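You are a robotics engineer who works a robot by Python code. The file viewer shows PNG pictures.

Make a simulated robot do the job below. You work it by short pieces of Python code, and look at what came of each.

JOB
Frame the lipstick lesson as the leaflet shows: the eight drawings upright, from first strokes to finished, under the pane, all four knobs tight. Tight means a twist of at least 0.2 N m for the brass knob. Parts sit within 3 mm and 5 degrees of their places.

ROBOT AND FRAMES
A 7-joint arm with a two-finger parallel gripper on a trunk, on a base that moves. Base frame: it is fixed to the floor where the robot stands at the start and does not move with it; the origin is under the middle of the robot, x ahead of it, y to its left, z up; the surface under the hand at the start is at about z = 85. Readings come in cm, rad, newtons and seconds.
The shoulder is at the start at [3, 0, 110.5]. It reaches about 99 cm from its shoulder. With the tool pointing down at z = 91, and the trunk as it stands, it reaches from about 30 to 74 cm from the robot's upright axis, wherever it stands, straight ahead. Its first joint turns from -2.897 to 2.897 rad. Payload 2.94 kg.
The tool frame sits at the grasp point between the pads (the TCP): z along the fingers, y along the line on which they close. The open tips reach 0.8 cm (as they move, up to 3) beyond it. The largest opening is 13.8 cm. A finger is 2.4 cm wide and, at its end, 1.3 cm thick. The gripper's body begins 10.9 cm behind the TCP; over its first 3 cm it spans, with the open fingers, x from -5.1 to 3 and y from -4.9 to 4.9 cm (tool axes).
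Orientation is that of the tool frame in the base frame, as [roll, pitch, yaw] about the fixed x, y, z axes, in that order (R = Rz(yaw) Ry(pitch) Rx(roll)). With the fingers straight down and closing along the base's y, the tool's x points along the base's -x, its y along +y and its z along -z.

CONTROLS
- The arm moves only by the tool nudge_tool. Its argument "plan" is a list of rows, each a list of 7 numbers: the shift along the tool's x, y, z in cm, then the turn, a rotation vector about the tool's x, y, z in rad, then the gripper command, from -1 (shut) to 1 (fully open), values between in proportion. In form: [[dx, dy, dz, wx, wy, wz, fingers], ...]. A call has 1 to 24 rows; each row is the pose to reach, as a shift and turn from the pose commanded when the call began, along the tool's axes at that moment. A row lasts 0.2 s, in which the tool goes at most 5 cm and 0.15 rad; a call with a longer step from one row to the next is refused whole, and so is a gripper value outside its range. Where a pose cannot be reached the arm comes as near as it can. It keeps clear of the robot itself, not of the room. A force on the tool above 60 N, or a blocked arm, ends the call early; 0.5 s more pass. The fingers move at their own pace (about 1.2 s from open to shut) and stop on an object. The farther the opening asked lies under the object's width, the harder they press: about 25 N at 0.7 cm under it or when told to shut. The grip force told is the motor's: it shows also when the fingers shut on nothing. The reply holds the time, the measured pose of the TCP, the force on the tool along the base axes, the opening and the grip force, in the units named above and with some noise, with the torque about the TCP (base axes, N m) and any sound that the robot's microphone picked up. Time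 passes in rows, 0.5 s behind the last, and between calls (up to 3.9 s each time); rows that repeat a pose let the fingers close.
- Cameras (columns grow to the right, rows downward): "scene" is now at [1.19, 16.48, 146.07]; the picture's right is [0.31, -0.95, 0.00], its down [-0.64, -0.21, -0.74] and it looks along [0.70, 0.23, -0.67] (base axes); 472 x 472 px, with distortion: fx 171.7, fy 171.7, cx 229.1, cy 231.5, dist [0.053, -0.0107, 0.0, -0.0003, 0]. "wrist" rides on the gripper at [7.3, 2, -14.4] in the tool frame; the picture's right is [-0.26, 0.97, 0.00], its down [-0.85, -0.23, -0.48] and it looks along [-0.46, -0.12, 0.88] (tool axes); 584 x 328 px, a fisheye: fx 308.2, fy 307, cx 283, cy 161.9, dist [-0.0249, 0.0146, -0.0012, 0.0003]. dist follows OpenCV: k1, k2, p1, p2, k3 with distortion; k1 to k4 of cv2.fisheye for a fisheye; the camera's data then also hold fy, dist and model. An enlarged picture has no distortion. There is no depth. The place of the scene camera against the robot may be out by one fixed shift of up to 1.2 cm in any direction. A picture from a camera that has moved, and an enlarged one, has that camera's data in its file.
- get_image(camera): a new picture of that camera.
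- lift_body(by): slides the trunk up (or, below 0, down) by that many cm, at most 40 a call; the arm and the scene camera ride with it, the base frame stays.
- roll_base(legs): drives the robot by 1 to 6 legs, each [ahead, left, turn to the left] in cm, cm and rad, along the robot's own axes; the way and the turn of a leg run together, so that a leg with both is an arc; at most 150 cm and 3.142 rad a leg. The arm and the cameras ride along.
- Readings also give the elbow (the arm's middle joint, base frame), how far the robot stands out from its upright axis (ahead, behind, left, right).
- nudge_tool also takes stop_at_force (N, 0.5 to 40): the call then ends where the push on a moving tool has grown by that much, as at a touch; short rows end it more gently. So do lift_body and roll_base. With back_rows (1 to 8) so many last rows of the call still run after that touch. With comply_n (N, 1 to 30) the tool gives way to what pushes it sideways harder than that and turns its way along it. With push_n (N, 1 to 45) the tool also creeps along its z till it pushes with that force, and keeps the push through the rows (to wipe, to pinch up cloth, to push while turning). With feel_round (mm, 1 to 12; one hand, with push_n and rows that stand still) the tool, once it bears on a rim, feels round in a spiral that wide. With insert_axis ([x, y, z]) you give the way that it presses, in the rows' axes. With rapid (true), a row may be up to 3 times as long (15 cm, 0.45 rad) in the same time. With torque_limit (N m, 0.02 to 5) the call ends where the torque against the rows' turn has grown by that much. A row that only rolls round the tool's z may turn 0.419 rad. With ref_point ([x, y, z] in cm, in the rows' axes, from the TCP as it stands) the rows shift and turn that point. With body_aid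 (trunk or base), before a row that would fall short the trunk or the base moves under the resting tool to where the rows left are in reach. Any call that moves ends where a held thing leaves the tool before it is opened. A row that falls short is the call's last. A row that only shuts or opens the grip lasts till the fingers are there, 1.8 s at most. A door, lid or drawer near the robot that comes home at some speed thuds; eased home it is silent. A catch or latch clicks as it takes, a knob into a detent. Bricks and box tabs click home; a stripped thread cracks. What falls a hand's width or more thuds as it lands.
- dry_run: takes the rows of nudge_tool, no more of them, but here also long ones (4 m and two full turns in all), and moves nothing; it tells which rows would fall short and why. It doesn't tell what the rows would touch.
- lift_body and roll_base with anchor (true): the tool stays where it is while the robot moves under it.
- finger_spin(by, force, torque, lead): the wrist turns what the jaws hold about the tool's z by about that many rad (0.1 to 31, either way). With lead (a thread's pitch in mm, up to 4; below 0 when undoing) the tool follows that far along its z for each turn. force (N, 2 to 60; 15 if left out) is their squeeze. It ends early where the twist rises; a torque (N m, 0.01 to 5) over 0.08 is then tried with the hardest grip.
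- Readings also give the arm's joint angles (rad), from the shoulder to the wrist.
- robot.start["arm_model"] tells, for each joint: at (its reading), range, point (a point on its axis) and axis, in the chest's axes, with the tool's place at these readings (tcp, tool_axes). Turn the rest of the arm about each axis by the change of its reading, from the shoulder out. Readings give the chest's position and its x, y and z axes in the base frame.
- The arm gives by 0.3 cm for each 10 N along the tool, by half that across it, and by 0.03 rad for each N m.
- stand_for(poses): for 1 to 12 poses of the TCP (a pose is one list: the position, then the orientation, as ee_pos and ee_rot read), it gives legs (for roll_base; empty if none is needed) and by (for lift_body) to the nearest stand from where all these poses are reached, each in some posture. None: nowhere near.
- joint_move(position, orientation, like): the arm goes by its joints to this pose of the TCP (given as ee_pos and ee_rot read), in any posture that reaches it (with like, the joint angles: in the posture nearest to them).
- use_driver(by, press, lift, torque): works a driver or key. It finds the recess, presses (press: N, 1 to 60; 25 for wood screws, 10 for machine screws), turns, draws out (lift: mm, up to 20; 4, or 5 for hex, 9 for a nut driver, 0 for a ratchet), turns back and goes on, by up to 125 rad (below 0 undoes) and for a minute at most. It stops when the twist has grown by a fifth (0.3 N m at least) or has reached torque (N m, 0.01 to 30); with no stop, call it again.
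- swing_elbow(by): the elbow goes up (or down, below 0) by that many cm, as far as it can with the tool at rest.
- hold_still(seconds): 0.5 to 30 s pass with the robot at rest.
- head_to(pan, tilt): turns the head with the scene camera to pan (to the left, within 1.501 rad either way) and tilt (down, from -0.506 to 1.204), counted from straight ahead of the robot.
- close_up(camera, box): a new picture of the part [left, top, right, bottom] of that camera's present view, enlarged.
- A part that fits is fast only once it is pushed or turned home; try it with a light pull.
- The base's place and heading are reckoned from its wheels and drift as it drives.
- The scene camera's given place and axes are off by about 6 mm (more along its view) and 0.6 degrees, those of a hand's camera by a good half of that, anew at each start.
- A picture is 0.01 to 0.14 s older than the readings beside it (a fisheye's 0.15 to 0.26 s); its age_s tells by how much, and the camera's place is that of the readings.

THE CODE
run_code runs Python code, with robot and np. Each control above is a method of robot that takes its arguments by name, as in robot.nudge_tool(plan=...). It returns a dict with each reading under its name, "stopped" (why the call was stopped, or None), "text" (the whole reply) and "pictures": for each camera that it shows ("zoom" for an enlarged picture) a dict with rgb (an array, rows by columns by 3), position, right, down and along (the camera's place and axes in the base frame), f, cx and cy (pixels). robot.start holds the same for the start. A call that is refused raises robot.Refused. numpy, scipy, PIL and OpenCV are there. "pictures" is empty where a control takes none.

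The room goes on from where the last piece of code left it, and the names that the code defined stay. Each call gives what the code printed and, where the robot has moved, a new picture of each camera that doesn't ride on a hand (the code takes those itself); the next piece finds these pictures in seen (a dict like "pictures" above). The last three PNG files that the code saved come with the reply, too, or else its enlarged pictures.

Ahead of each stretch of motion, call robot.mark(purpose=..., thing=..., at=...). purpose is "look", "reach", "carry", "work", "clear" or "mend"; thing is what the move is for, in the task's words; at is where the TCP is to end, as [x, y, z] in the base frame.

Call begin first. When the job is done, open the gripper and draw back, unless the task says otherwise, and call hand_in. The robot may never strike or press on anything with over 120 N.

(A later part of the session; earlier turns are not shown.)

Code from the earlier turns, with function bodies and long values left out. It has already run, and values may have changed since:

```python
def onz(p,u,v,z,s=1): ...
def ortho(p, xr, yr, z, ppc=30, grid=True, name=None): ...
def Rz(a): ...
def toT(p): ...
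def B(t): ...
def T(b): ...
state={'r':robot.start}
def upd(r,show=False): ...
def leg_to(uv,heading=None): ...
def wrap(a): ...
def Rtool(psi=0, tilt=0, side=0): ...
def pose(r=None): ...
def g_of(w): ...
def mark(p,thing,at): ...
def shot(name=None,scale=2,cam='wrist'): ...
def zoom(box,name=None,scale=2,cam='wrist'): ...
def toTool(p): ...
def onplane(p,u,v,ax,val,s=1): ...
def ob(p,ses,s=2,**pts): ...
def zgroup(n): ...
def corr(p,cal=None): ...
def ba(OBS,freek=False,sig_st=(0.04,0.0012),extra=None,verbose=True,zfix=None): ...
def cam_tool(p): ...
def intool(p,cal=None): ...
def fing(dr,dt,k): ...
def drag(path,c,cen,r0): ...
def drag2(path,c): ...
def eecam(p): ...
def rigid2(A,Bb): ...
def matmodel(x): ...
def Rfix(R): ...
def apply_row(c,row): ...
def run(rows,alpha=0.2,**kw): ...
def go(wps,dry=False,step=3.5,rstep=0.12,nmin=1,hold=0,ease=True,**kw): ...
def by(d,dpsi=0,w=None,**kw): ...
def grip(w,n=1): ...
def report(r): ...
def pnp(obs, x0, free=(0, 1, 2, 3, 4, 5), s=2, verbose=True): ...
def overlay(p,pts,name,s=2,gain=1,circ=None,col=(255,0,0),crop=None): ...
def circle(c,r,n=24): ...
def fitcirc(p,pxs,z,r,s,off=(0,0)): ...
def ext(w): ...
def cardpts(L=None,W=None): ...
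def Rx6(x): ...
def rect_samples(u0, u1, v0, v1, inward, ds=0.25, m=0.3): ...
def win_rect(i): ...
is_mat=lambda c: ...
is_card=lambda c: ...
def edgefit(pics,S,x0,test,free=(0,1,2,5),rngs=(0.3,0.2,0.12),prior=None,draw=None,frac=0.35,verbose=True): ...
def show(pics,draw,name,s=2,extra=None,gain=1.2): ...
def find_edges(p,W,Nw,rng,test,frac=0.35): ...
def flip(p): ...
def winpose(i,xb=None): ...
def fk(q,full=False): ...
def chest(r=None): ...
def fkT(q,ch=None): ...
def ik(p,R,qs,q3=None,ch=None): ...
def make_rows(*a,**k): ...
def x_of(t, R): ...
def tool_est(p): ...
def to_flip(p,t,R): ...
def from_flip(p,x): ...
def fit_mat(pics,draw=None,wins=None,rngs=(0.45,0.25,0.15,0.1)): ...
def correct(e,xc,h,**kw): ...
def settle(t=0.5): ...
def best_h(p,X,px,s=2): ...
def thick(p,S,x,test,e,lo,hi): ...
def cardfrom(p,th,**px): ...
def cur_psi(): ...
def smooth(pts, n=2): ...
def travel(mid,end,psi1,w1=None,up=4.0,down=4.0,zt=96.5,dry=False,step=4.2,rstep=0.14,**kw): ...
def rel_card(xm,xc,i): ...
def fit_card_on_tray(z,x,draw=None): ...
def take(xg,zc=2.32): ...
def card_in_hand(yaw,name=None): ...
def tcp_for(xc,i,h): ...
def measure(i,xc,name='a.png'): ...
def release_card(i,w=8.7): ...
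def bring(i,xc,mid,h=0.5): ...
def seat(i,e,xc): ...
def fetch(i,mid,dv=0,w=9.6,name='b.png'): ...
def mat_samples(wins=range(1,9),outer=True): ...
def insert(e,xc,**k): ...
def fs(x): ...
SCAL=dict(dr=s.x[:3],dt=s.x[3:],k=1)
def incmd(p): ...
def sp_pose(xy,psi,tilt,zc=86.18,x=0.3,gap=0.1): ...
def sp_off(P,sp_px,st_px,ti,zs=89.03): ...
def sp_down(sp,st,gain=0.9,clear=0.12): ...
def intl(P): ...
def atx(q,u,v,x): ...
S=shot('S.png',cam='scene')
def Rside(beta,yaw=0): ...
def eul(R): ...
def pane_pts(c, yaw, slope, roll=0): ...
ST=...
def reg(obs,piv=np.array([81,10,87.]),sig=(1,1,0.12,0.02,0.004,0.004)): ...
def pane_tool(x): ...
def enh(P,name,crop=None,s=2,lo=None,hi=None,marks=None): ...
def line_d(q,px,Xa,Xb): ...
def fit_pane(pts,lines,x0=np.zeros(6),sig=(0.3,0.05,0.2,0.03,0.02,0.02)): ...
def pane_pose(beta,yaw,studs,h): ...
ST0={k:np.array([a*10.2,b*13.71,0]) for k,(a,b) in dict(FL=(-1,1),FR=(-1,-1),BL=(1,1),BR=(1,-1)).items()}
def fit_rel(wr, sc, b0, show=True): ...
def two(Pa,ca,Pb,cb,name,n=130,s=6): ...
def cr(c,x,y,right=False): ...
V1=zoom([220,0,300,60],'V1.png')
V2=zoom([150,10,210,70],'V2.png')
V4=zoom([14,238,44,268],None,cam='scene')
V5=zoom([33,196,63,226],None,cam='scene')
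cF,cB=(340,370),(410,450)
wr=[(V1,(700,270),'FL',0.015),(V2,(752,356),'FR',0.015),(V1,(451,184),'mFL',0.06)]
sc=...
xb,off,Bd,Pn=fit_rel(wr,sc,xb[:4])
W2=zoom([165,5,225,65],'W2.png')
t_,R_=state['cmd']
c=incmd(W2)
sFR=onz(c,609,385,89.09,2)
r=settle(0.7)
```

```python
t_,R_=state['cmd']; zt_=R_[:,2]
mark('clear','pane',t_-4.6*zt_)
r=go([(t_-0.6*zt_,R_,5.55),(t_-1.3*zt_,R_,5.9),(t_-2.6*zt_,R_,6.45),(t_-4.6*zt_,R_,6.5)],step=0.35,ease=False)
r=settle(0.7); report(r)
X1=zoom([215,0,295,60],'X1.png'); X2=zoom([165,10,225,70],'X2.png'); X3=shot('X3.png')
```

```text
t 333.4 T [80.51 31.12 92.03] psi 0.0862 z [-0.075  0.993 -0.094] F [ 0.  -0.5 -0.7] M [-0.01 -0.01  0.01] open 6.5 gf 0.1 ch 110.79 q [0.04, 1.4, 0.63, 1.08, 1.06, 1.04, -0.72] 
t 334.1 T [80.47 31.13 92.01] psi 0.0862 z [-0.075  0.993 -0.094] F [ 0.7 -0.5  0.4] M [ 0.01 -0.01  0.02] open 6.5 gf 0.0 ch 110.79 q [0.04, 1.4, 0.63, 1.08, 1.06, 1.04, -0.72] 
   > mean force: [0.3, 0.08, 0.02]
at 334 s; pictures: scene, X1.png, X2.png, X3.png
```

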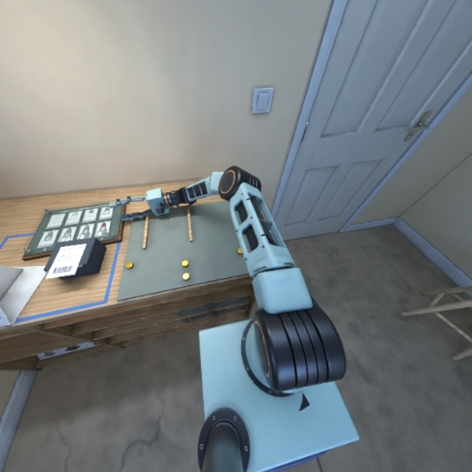

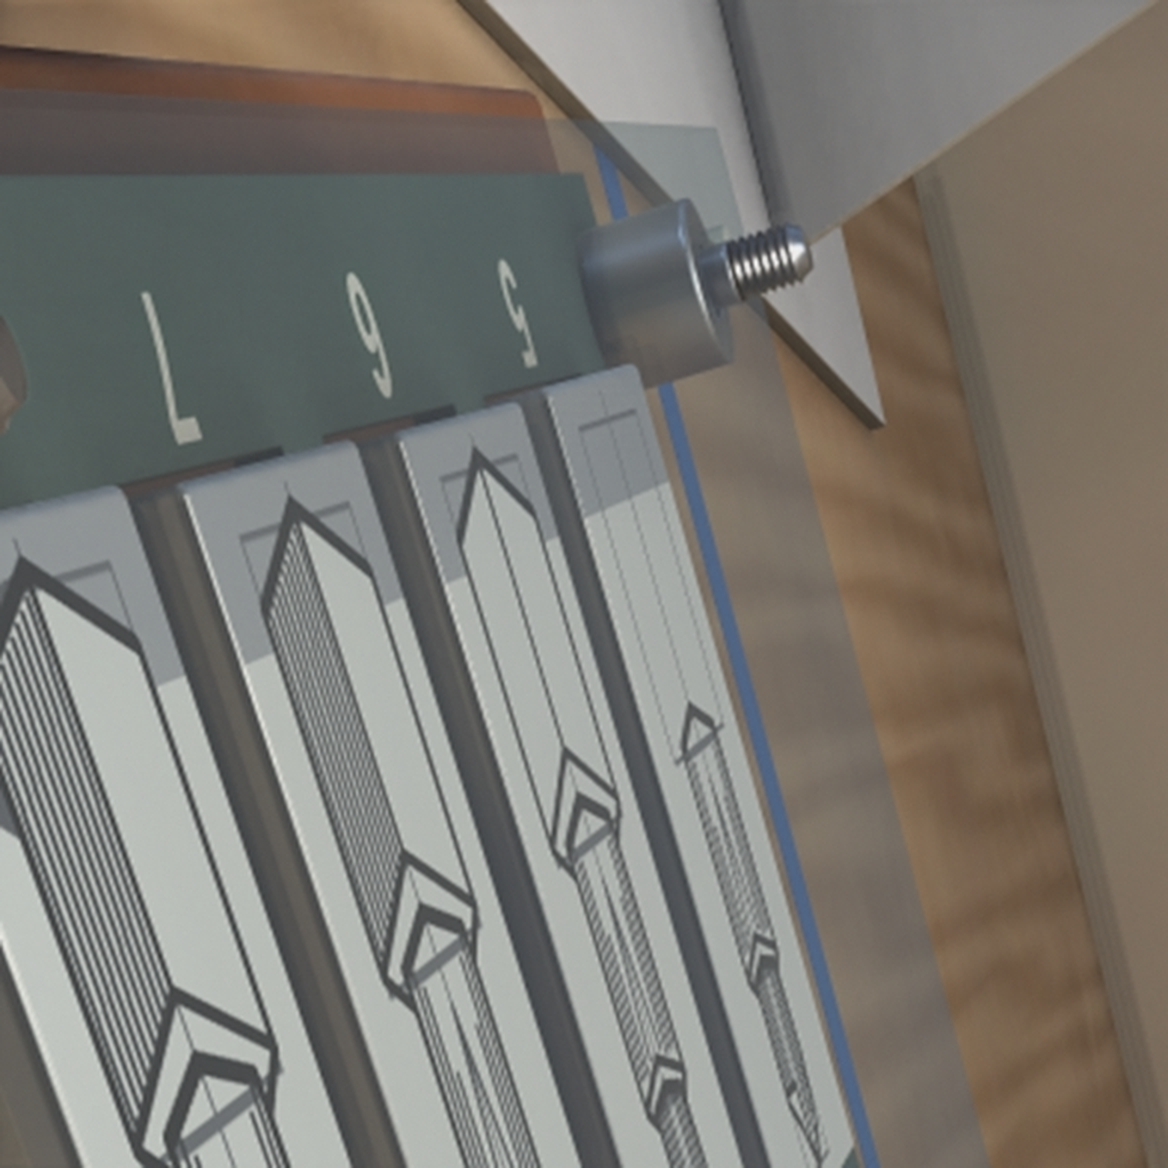

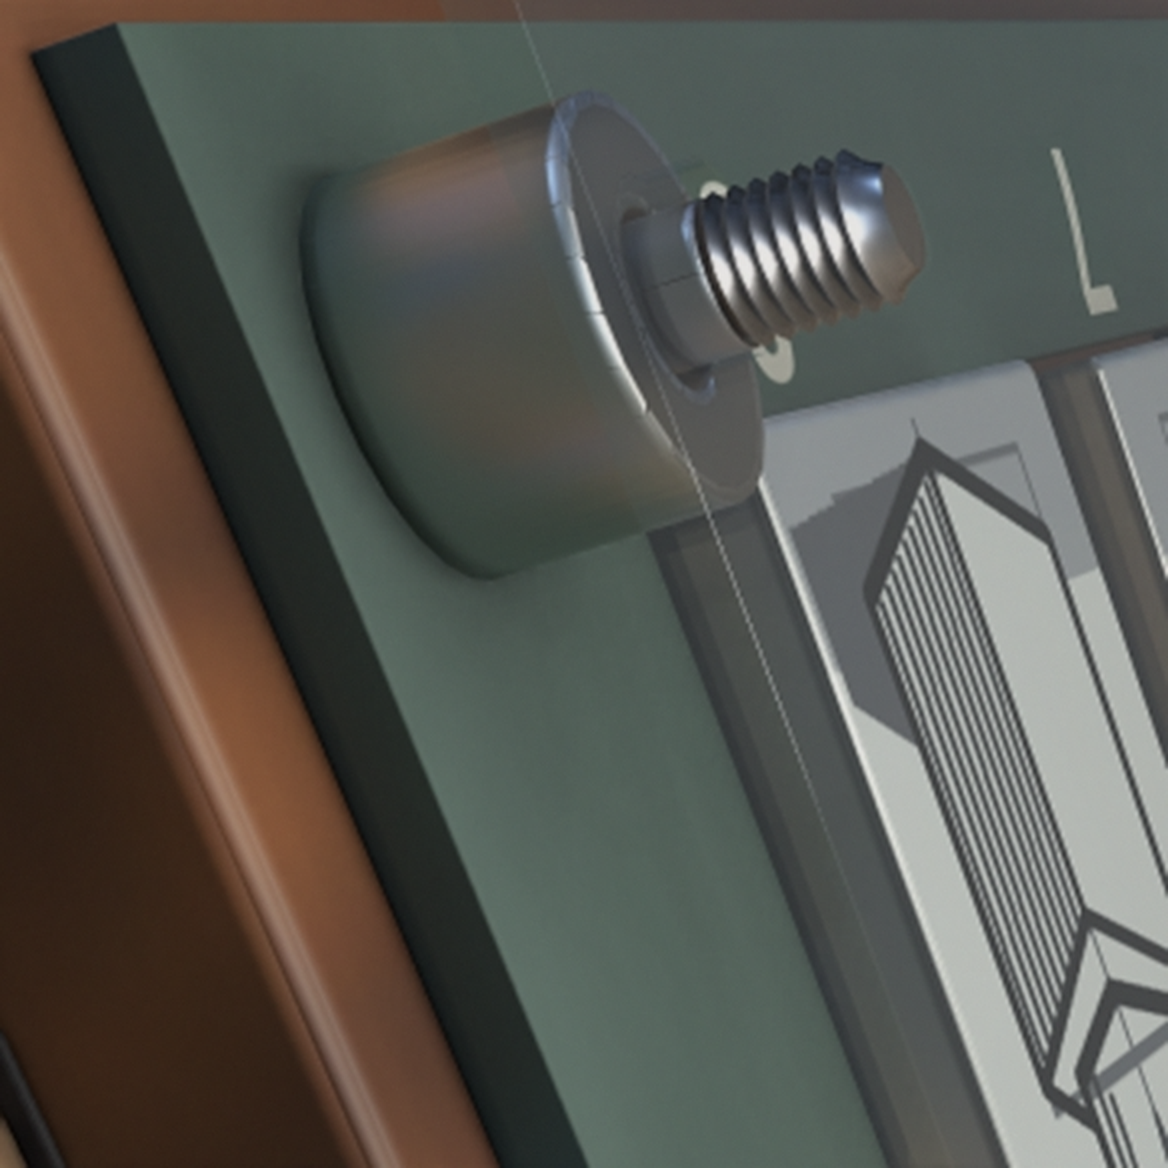

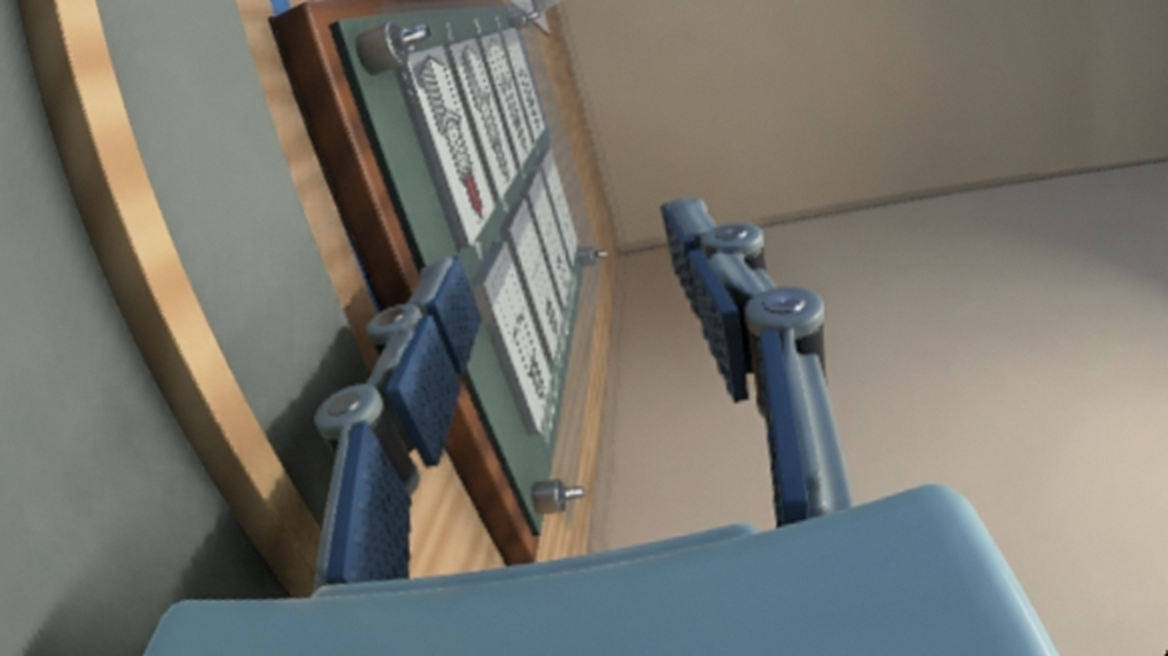

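```python
X4=zoom([250,215,310,275],'X4.png'); X5=zoom([265,98,325,158],None); enh(X5,'X5.png',crop=(900,900,1500,1500),s=4)
X6=zoom([105,160,255,290],'X6.png',cam='scene')
```

```text
at 334 s; pictures: X4.png, X5.png, X6.png
```

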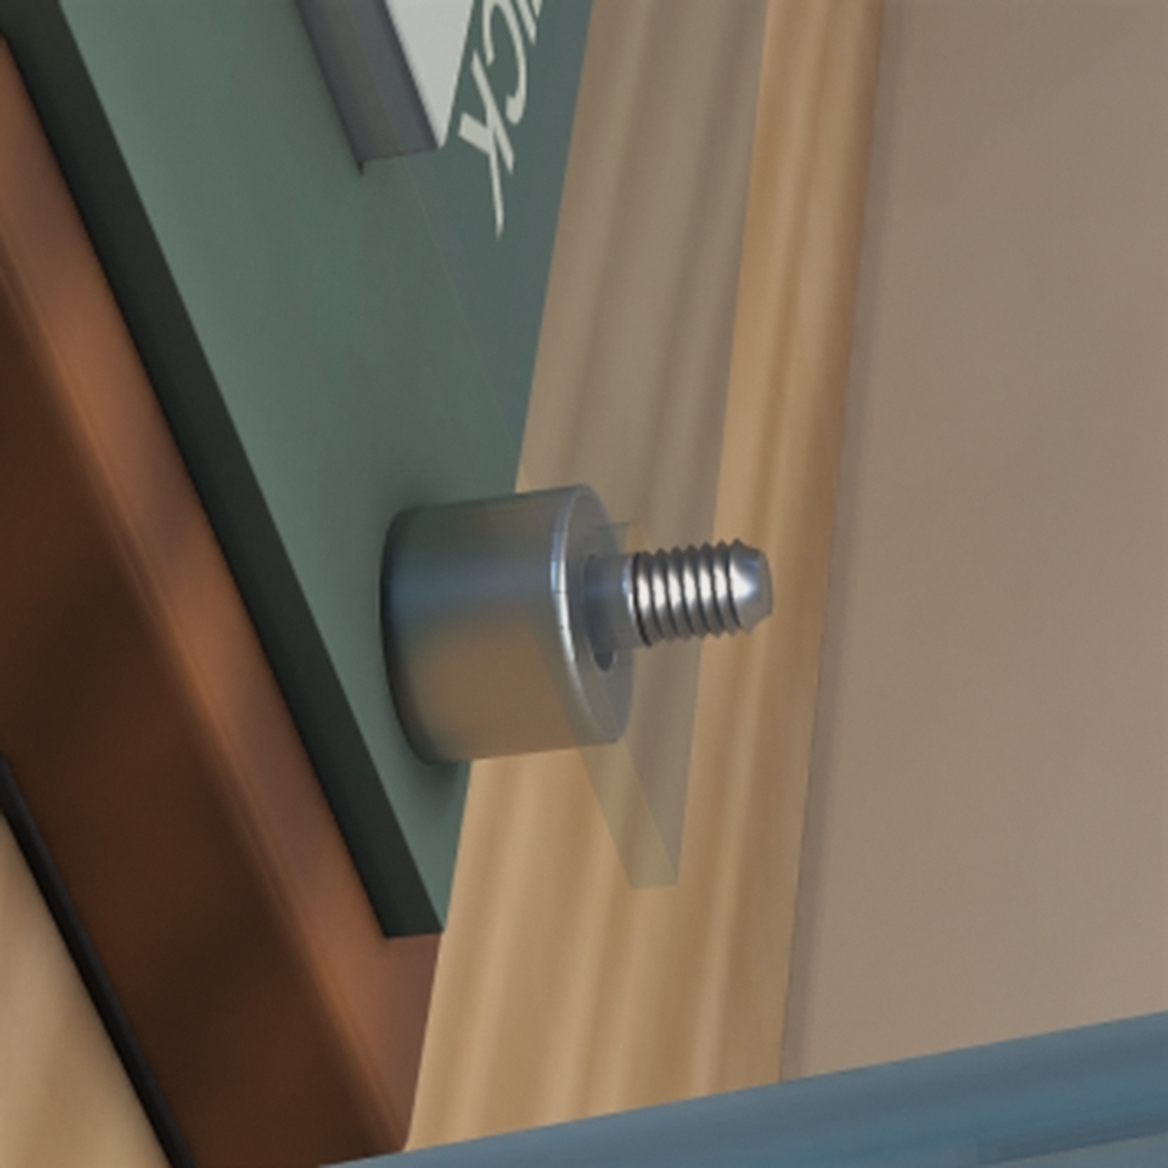

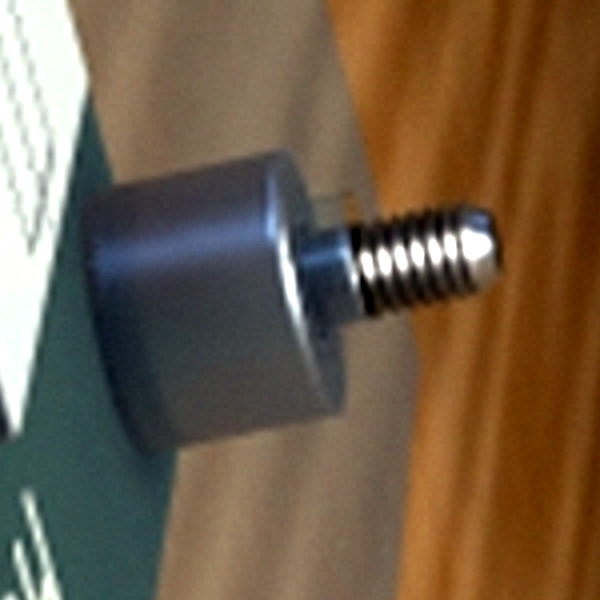

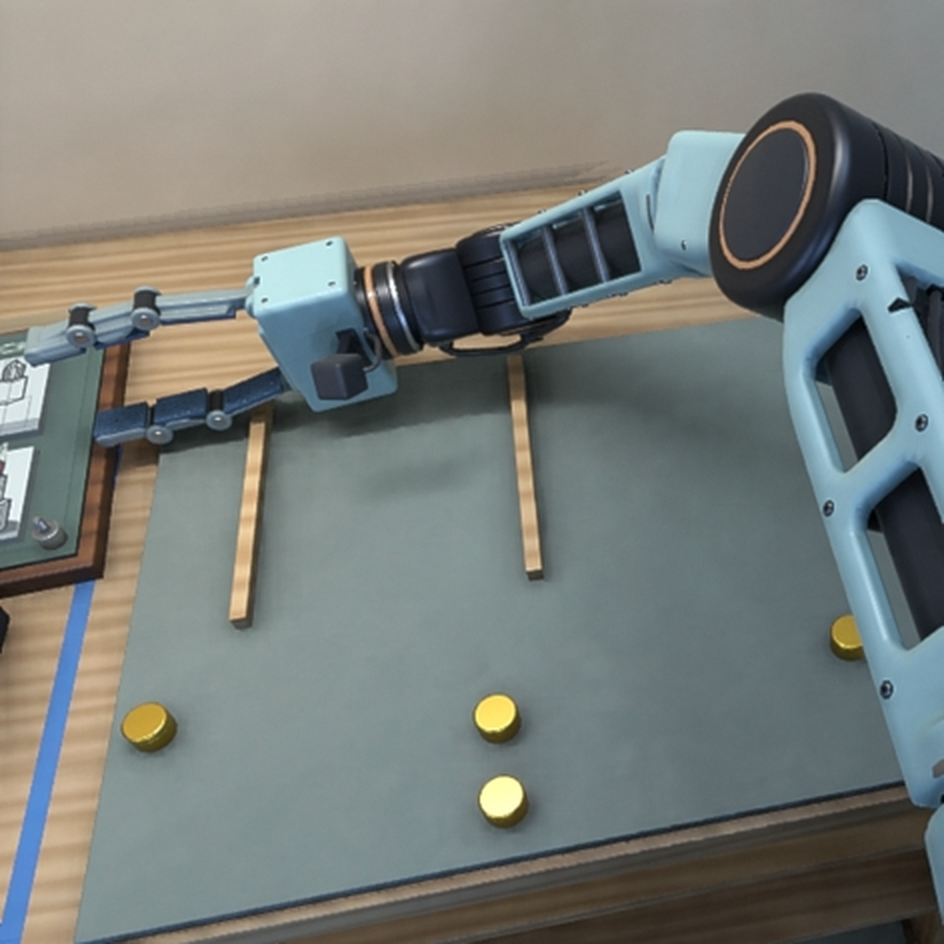

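```python
c_,C_=chest(); print(c_)
STW={k:Bd[k] for k in ('FL','FR','BL','BR')}; print(STW)
for vb in (37,45,56):
    for dz in (0,6):
        ch=(np.array([19.2,vb,110.5+dz]),np.eye(3)); out=[]
        for k in ('BR','BL'):
            for z in (91.4,94.8):
                p=np.array([*ST[k][:2],z]); q,e=ik(p,Rtool(0),np.array([0,1.1,0,0.6,0,1.4,0]),q3=0,ch=ch); out.append((k,z,round(q[3],2),round(e,2)))
        print(vb,dz,out)
cs=corr(X6,SCAL)
print([onz(cs,*px,87.15,2).round(2) for px in ((147,720),(496,712),(503,796),(853,631))], onz(cs,41,521,89.09,2))
```

```text
[ 19.438 -12.505 110.79 ]
{'FL': array([69.668, 63.057, 89.161]), 'FR': array([71.778, 35.718, 89.115]), 'BL': array([90.008, 64.627, 89.068]), 'BR': array([92.117, 37.288, 89.022])}
37 0 [('BR', 91.4, np.float64(0.57), np.float64(0.0)), ('BR', 94.8, np.float64(0.5), np.float64(0.0)), ('BL', 91.4, np.float64(0.19), np.float64(0.95)), ('BL', 94.8, np.float64(0.19), np.float64(1.17))]
37 6 [('BR', 91.4, np.float64(0.63), np.float64(0.0)), ('BR', 94.8, np.float64(0.61), np.float64(0.0)), ('BL', 91.4, np.float64(0.19), np.float64(0.74)), ('BL', 94.8, np.float64(0.19), np.float64(0.83))]
45 0 [('BR', 91.4, np.float64(0.5), np.float64(0.0)), ('BR', 94.8, np.float64(0.4), np.float64(0.0)), ('BL', 91.4, np.float64(0.48), np.float64(0.0)), ('BL', 94.8, np.float64(0.36), np.float64(0.0))]
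45 6 [('BR', 91.4, np.float64(0.57), np.float64(0.0)), ('BR', 94.8, np.float64(0.54), np.float64(0.0)), ('BL', 91.4, np.float64(0.55), np.float64(0.0)), ('BL', 94.8, np.float64(0.52), np.float64(0.0))]
56 0 [('BR', 91.4, np.float64(0.19), np.float64(0.65)), ('BR', 94.8, np.float64(0.19), np.float64(0.89)), ('BL', 91.4, np.float64(0.77), np.float64(0.0)), ('BL', 94.8, np.float64(0.72), np.float64(0.0))]
56 6 [('BR', 91.4, np.float64(0.19), np.float64(0.43)), ('BR', 94.8, np.float64(0.19), np.float64(0.53)), ('BL', 91.4, np.float64(0.81), np.float64(0.0)), ('BL', 94.8, np.float64(0.79), np.float64(0.0))]
[array([57.2 , 27.53, 87.15]), array([53.85,  8.08, 87.15]), array([48.61,  7.94, 87.15]), array([ 55.17, -13.37,  87.15])] [71.743 35.012 89.09 ]
at 334 s; pictures: none, as the robot has not moved
```

```python
t_,R_=state['cmd']; Rv=Rtool(0.0)
tg=np.array([54.8,-12.75,89.15])
mark('reach','brass knob',tg)
wps=[(t_+[0,-1.5,2.5],R_,6.0),(t_+[-3,-6,4.5],Rside(0.3,0.07),5.5),(tg+[1.5,2.5,5.0],Rv,3.8),(tg+[0,0,2.3],Rv,3.8)]
rr=go(wps,dry=True,step=10,rstep=0.3); assert 'every row' in rr['text']
r=go(wps,step=4.0,rstep=0.125)
settle()
Y1=zoom([230,50,350,170],'Y1.png')
```

```text
7 every row is in reach
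t 337.6 T [ 54.87 -12.72  91.42] psi 0.0006 z [ 0.003  0.003 -1.   ] F [-0.1 -0.3 -0.6] M [-0.04 -0.06  0.  ] open 3.78 gf 0.1 ch 110.79 q [0.04, 0.18, 0.03, 2.37, -0.01, 0.6, -0.01]
at 338 s; pictures: scene, Y1.png
```

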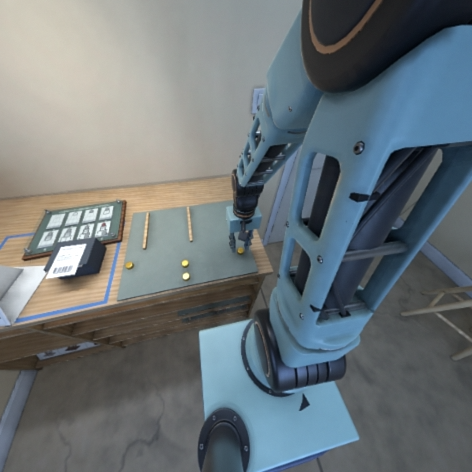

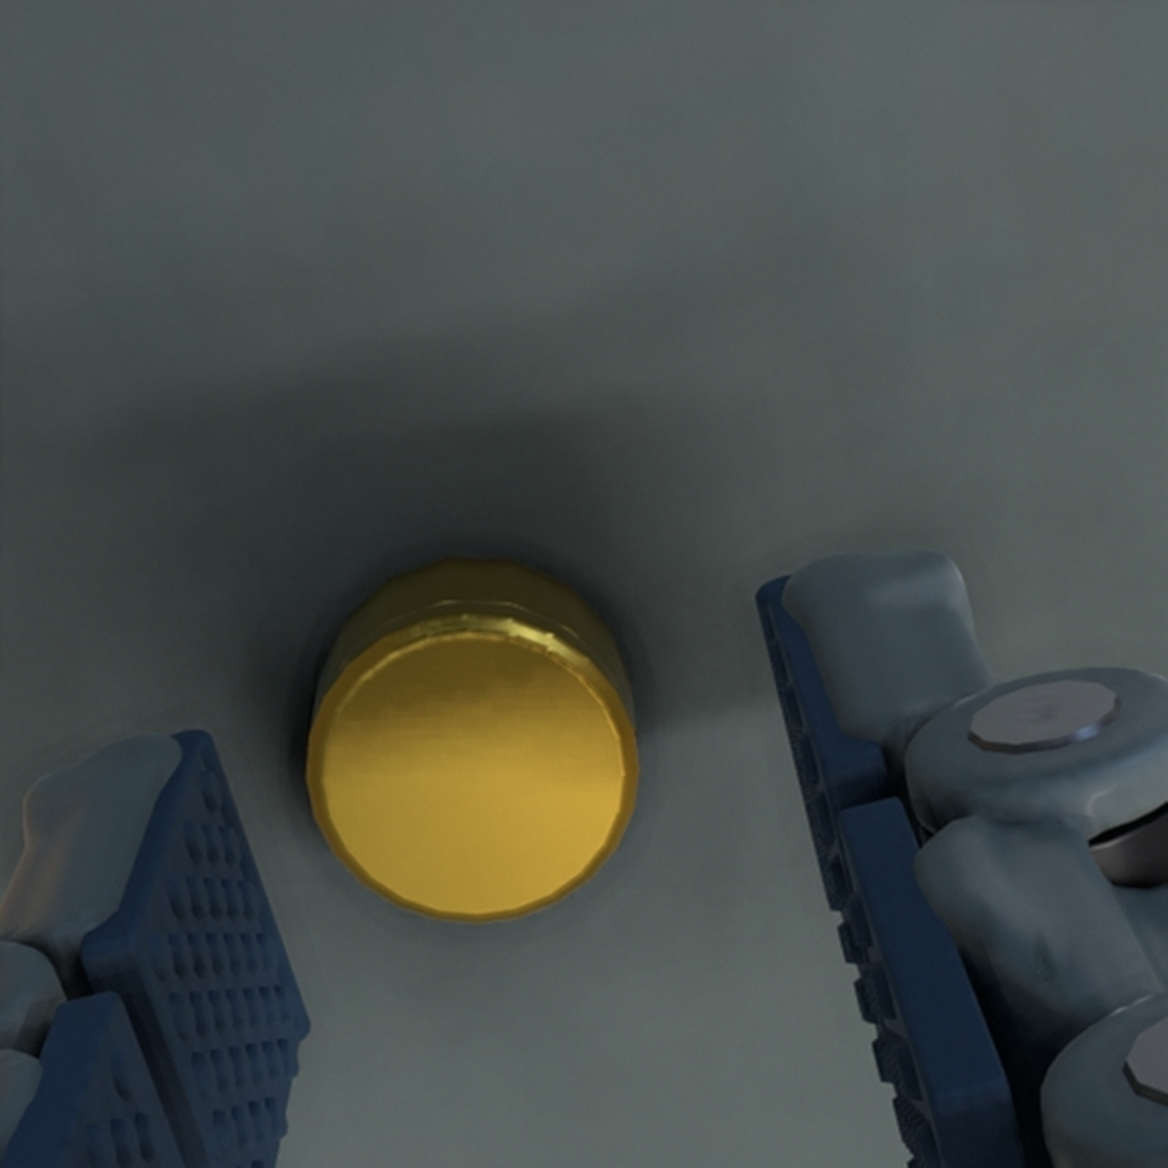

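```python
c=incmd(Y1)
for h in (1.3,1.4,1.5):
    top=onz(c,473,775,85.66+h,2); print(h,top,np.linalg.norm(onz(c,323,775,85.66+h,2)-onz(c,623,775,85.66+h,2)),np.linalg.norm(onz(c,473,558,85.66,2)[:2]-top[:2]),np.linalg.norm(onz(c,307,765,85.66+h-0.12,2)-onz(c,639,765,85.66+h-0.12,2))/2)
top=onz(c,473,775,87.06,2)
overlay(c,[circle(top,1.08,40),circle(top-[0,0,0.12],1.2,40),circle(top-[0,0,1.4],1.2,40)],'o.png',crop=(200,450,800,1000));
```

```text
1.3 [ 55.01 -13.19  86.96] 2.240300587572692 1.2548678208480835 1.2449775430310142
1.4 [ 54.972 -13.178  87.06 ] 2.2288188199351784 1.2142725343271414 1.2386359087271217
1.5 [ 54.933 -13.165  87.16 ] 2.2173370522976668 1.1736809027998232 1.23229427442323
at 338 s; pictures: o.png
```

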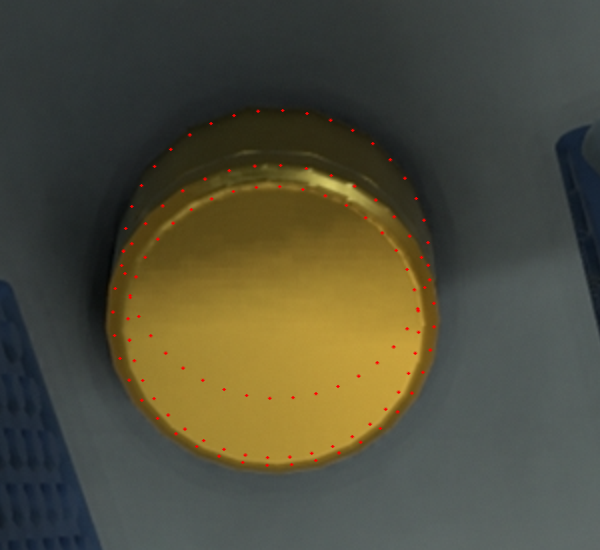

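```python
tg=np.array([top[0],top[1],89.07])
r=go([(tg+[0,0,1.4],Rv,3.5),(tg,Rv,3.1)],step=0.5,stop_at_force=3)
r=grip(0)
settle()
Y2=zoom([258,88,318,148],'Y2.png')
```

```text
t 339.9 T [ 55.   -13.17  89.2 ] psi 0.0016 z [ 0.    -0.001 -1.   ] F [0.  0.1 0.4] M [ 0.01 -0.01 -0.03] open 3.11 gf 0.0 ch 110.79 q [0.04, 0.24, 0.02, 2.37, -0.01, 0.52, -0.01] 
t 340.5 T [ 55.01 -13.17  89.21] psi 0.0016 z [ 0.002 -0.001 -1.   ] F [-0.3  0.1 -0.5] M [-0.01 -0.02 -0.03] open 2.47 gf 24.8 ch 110.79 q [0.04, 0.24, 0.02, 2.37, -0.01, 0.52, -0.01] 
   > mean force: [0.15, 0.07, -0.19]
at 341 s; pictures: scene, Y2.png
```

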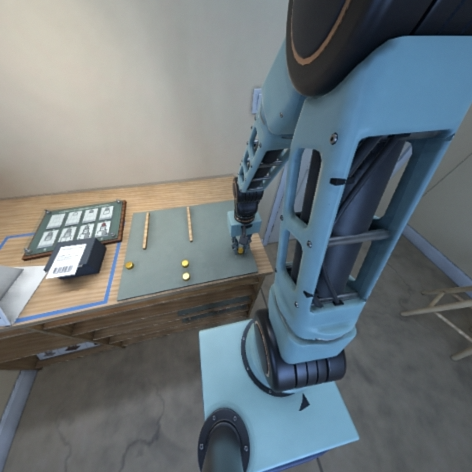

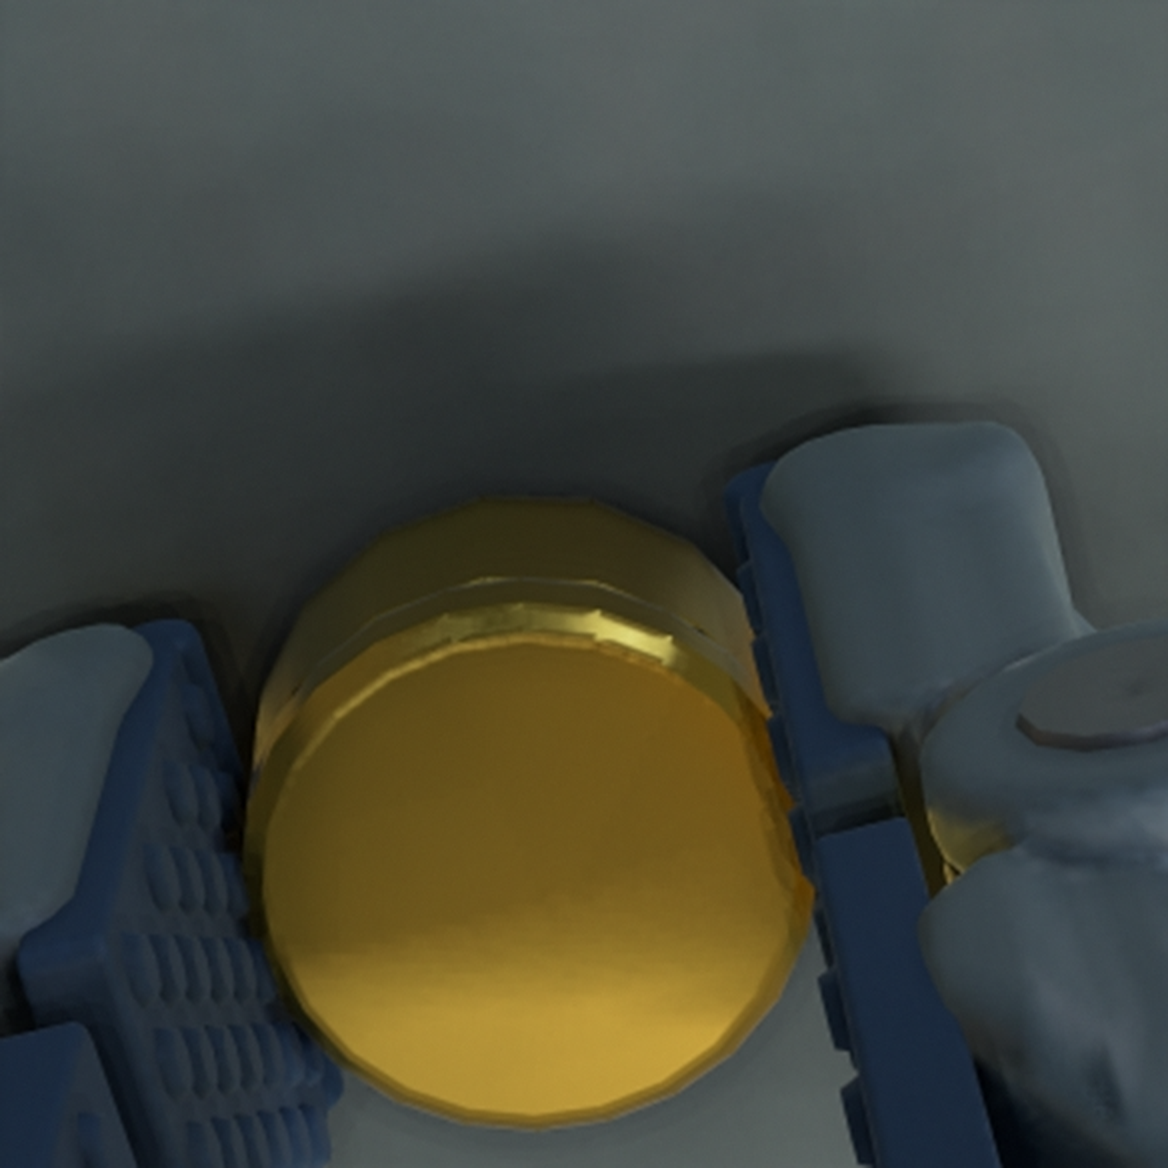

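```python
c=incmd(Y2); t_,R_=state['cmd']; top=onz(c,526,878,87.06,2); ti=R_.T@(top-t_); print(ti,top)
def segd(a,b,c,d):
    A=a+np.linspace(0,1,60)[:,None]*(b-a); C=c+np.linspace(0,1,60)[:,None]*(d-c); return np.linalg.norm(A[:,None]-C[None],axis=2).min()
La,Lb=np.array([58.9,55.4,111.6]),np.array([64.9,95.4,111.6])
for vb in (45,50,56):
    for dz in (0,6,12):
        ch=(np.array([19.2,vb,110.5+dz]),np.eye(3)); out=[]
        for k in ('BL','FL'):
            p=np.array([*ST[k][:2],91.4]); q,e=ik(p,Rtool(0),np.array([0,1.1,0,0.6,0,1.4,0]),q3=0,ch=ch); P=fkT(q,ch)[2]
            out.append((k,round(q[3],2),P[3].round(0).tolist(),round(min(segd(P[1],P[3],La,Lb),segd(P[3],P[5],La,Lb)),1)))
        print(vb,dz,out)
cs=corr(S,SCAL); print(onz(cs,238,700,0,2),onz(cs,197,940,0,2))
```

```text
[-0.009 -0.004  2.042] [ 54.988 -13.181  87.06 ]
45 0 [('BL', np.float64(0.48), [56.0, 55.0, 120.0], np.float64(8.0)), ('FL', np.float64(1.74), [43.0, 53.0, 139.0], np.float64(11.2))]
45 6 [('BL', np.float64(0.55), [56.0, 55.0, 124.0], np.float64(11.8)), ('FL', np.float64(1.77), [45.0, 54.0, 143.0], np.float64(11.5))]
45 12 [('BL', np.float64(0.54), [57.0, 55.0, 127.0], np.float64(14.1)), ('FL', np.float64(1.76), [48.0, 55.0, 146.0], np.float64(11.5))]
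50 0 [('BL', np.float64(0.66), [55.0, 57.0, 123.0], np.float64(10.6)), ('FL', np.float64(1.8), [42.0, 55.0, 140.0], np.float64(11.3))]
50 6 [('BL', np.float64(0.71), [56.0, 57.0, 127.0], np.float64(13.9)), ('FL', np.float64(1.83), [45.0, 56.0, 144.0], np.float64(11.5))]
50 12 [('BL', np.float64(0.7), [57.0, 57.0, 129.0], np.float64(16.2)), ('FL', np.float64(1.82), [48.0, 57.0, 146.0], np.float64(11.5))]
56 0 [('BL', np.float64(0.77), [55.0, 60.0, 125.0], np.float64(12.1)), ('FL', np.float64(1.85), [42.0, 59.0, 141.0], np.float64(11.2))]
56 6 [('BL', np.float64(0.81), [56.0, 60.0, 128.0], np.float64(15.1)), ('FL', np.float64(1.87), [45.0, 59.0, 144.0], np.float64(11.5))]
56 12 [('BL', np.float64(0.8), [57.0, 60.0, 131.0], np.float64(17.3)), ('FL', np.float64(1.87), [49.0, 60.0, 147.0], np.float64(11.5))]
[ 45.766 114.043   0.   ] [ -3.161 113.434   0.   ]
at 341 s; pictures: none, as the robot has not moved
```

```python
t_,R_=state['cmd']
mark('carry','brass knob',[71.7,35.6,92.5])
r=go([(t_+[0,0,1.0],R_),(t_+[2,0,4],R_),([69,-13.4,96.0],R_),([71.6,-13.4,96.4],R_)],step=2.1)
leg=leg_to((19.5,36.2)); print(leg)
r=upd(robot.roll_base(legs=[leg])); report(r); print(r['robot x, y, heading'],T(list(r['robot x, y, heading'][:2])+[0]))
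settle(); state['cmd']=pose()
Y3=zoom([240,60,330,150],'Y3.png'); Y3f=shot('Y3f.png')
```

```text
t 343.6 T [ 71.78 -13.5   96.27] psi 0.0016 z [ 0.    -0.001 -1.   ] F [ 0.1  0.5 -0.8] M [-0.02  0.03  0.02] open 2.47 gf 24.6 ch 110.79 q [0.04, 0.46, 0.02, 1.74, -0.01, 0.94, -0.01] 
[0.16579778181141858, 48.99250558495143, 0.006000000000000005]
t 348.3 T [71.71 35.35 96.26] psi -0.0004 z [-0.    -0.001 -1.   ] F [-0.6  0.7 -0.8] M [-0.02 -0.03  0.05] open 2.47 gf 25.3 ch 110.73 q [0.04, 0.46, 0.02, 1.75, -0.01, 0.93, -0.01] 
[7.38, 40.57, 0.314] [19.55  36.307  0.   ]
at 349 s; pictures: scene, Y3.png, Y3f.png
```

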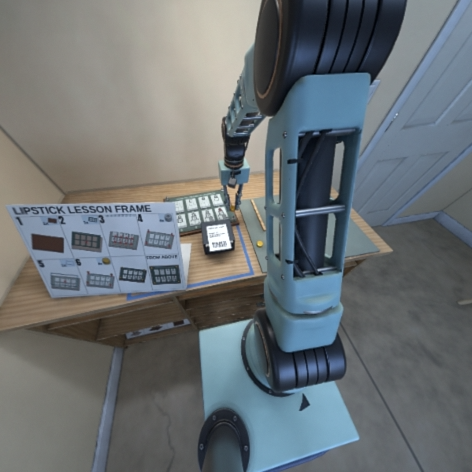

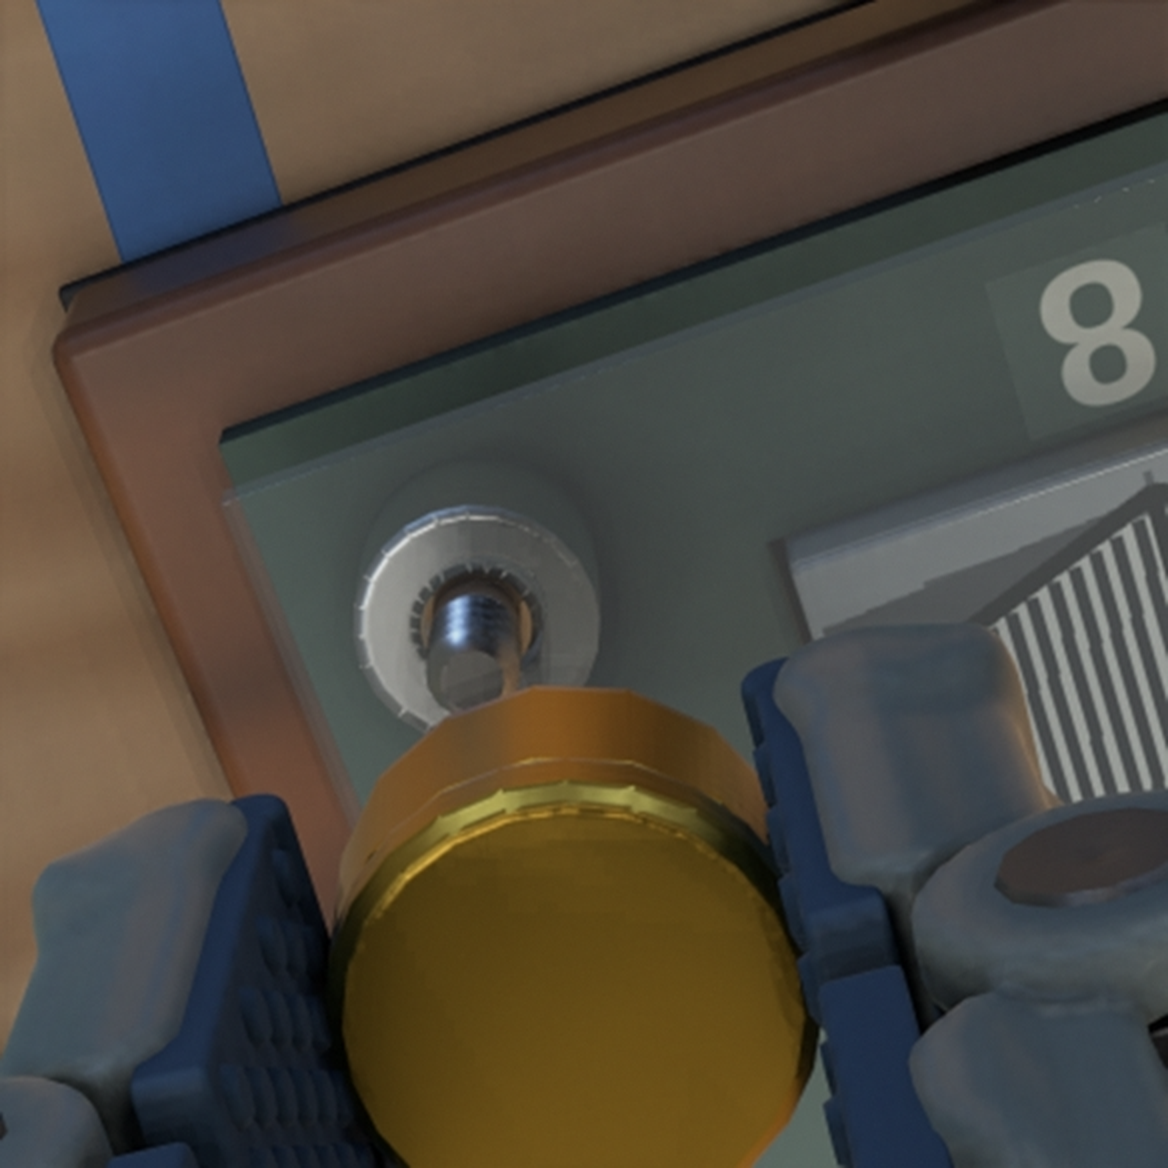

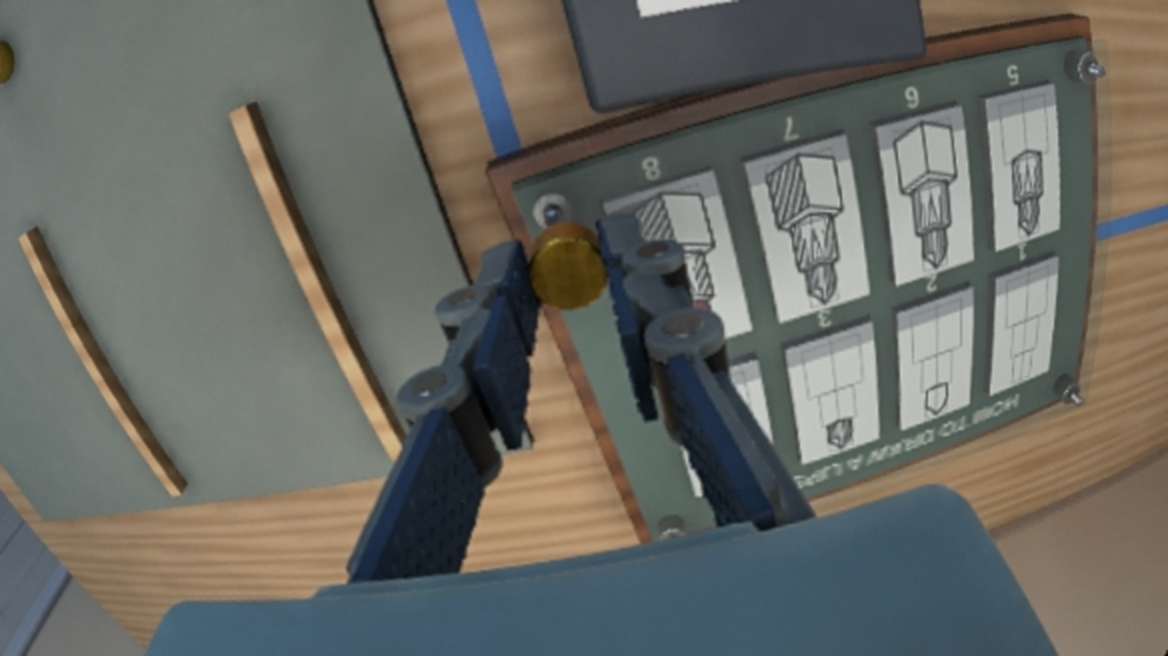

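```python
Y4=zoom([515,5,575,65],None); Y5=zoom([505,165,565,225],None)
two(Y4,(584,584),Y5,(584,584),'Y45.png',n=250,s=3)
```

```text
at 349 s; pictures: Y45.png
```

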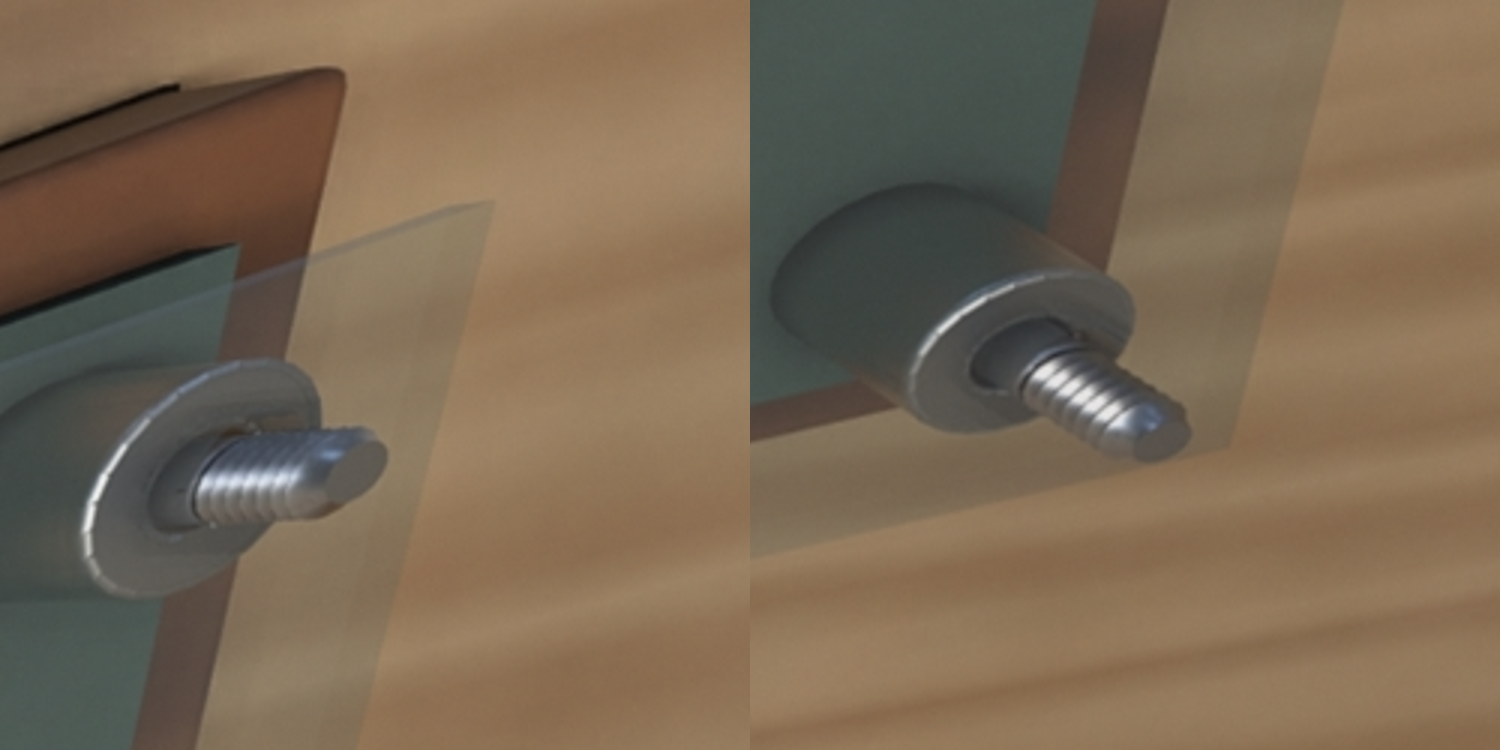

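```python
def c2(x,y,right=False): return (334+(x-(750 if right else 0))/1.5,334+y/1.5)
Rb_=Rz(0.0785); SB={k:np.array([80.5,49.87,89.0])+Rb_@v for k,v in ST0.items()}
obs=[(Y3,(470,682),SB['FR']),(Y4,c2(357,472),SB['FL']),(Y5,c2(1162,443,1),SB['BL']),(Y3,(219,443),SB['mFR']),(Y4,c2(241,243),SB['mFL'])]
W=reg(obs,piv=np.array([80.5,49.87,89.0]),sig=(1,1,0.15,0.02,0.003,0.003))
STW={k:W(SB[k]) for k in ('FR','FL','BR','BL')}; print(STW)
c=incmd(Y3); t_,R_=state['cmd']
st=onz(c,470,682,STW['FR'][2],2); kn=t_+R_@ti; print(st,kn,st-kn)
mc=onz(c,219,443,STW['FR'][2]-2.33,2); print('mat corner - stud',mc-st)
overlay(c,[circle(kn,1.11,40),circle(kn-[0,0,1.4],1.24,40),circle(st,0.19,12),circle(st-[0,0,1.13],0.8)],'o.png');
```

```text
x [ 0.339 -0.815 -0.175 -0.008 -0.     0.002] sd [0.024 0.033 0.045 0.001 0.003 0.002]
res cm [-0.01 -0.05  0.04 -0.03  0.02  0.   -0.02  0.03 -0.05  0.05]
{'FR': array([71.632, 34.659, 88.851]), 'FL': array([69.696, 62.011, 88.848]), 'BR': array([91.981, 36.1  , 88.802]), 'BL': array([90.045, 63.451, 88.799])}
[71.68  34.656 88.851] [71.727 35.289 94.218] [-0.047 -0.633 -5.367]
mat corner - stud [-1.27  -1.428 -2.33 ]
at 349 s; pictures: o.png
```

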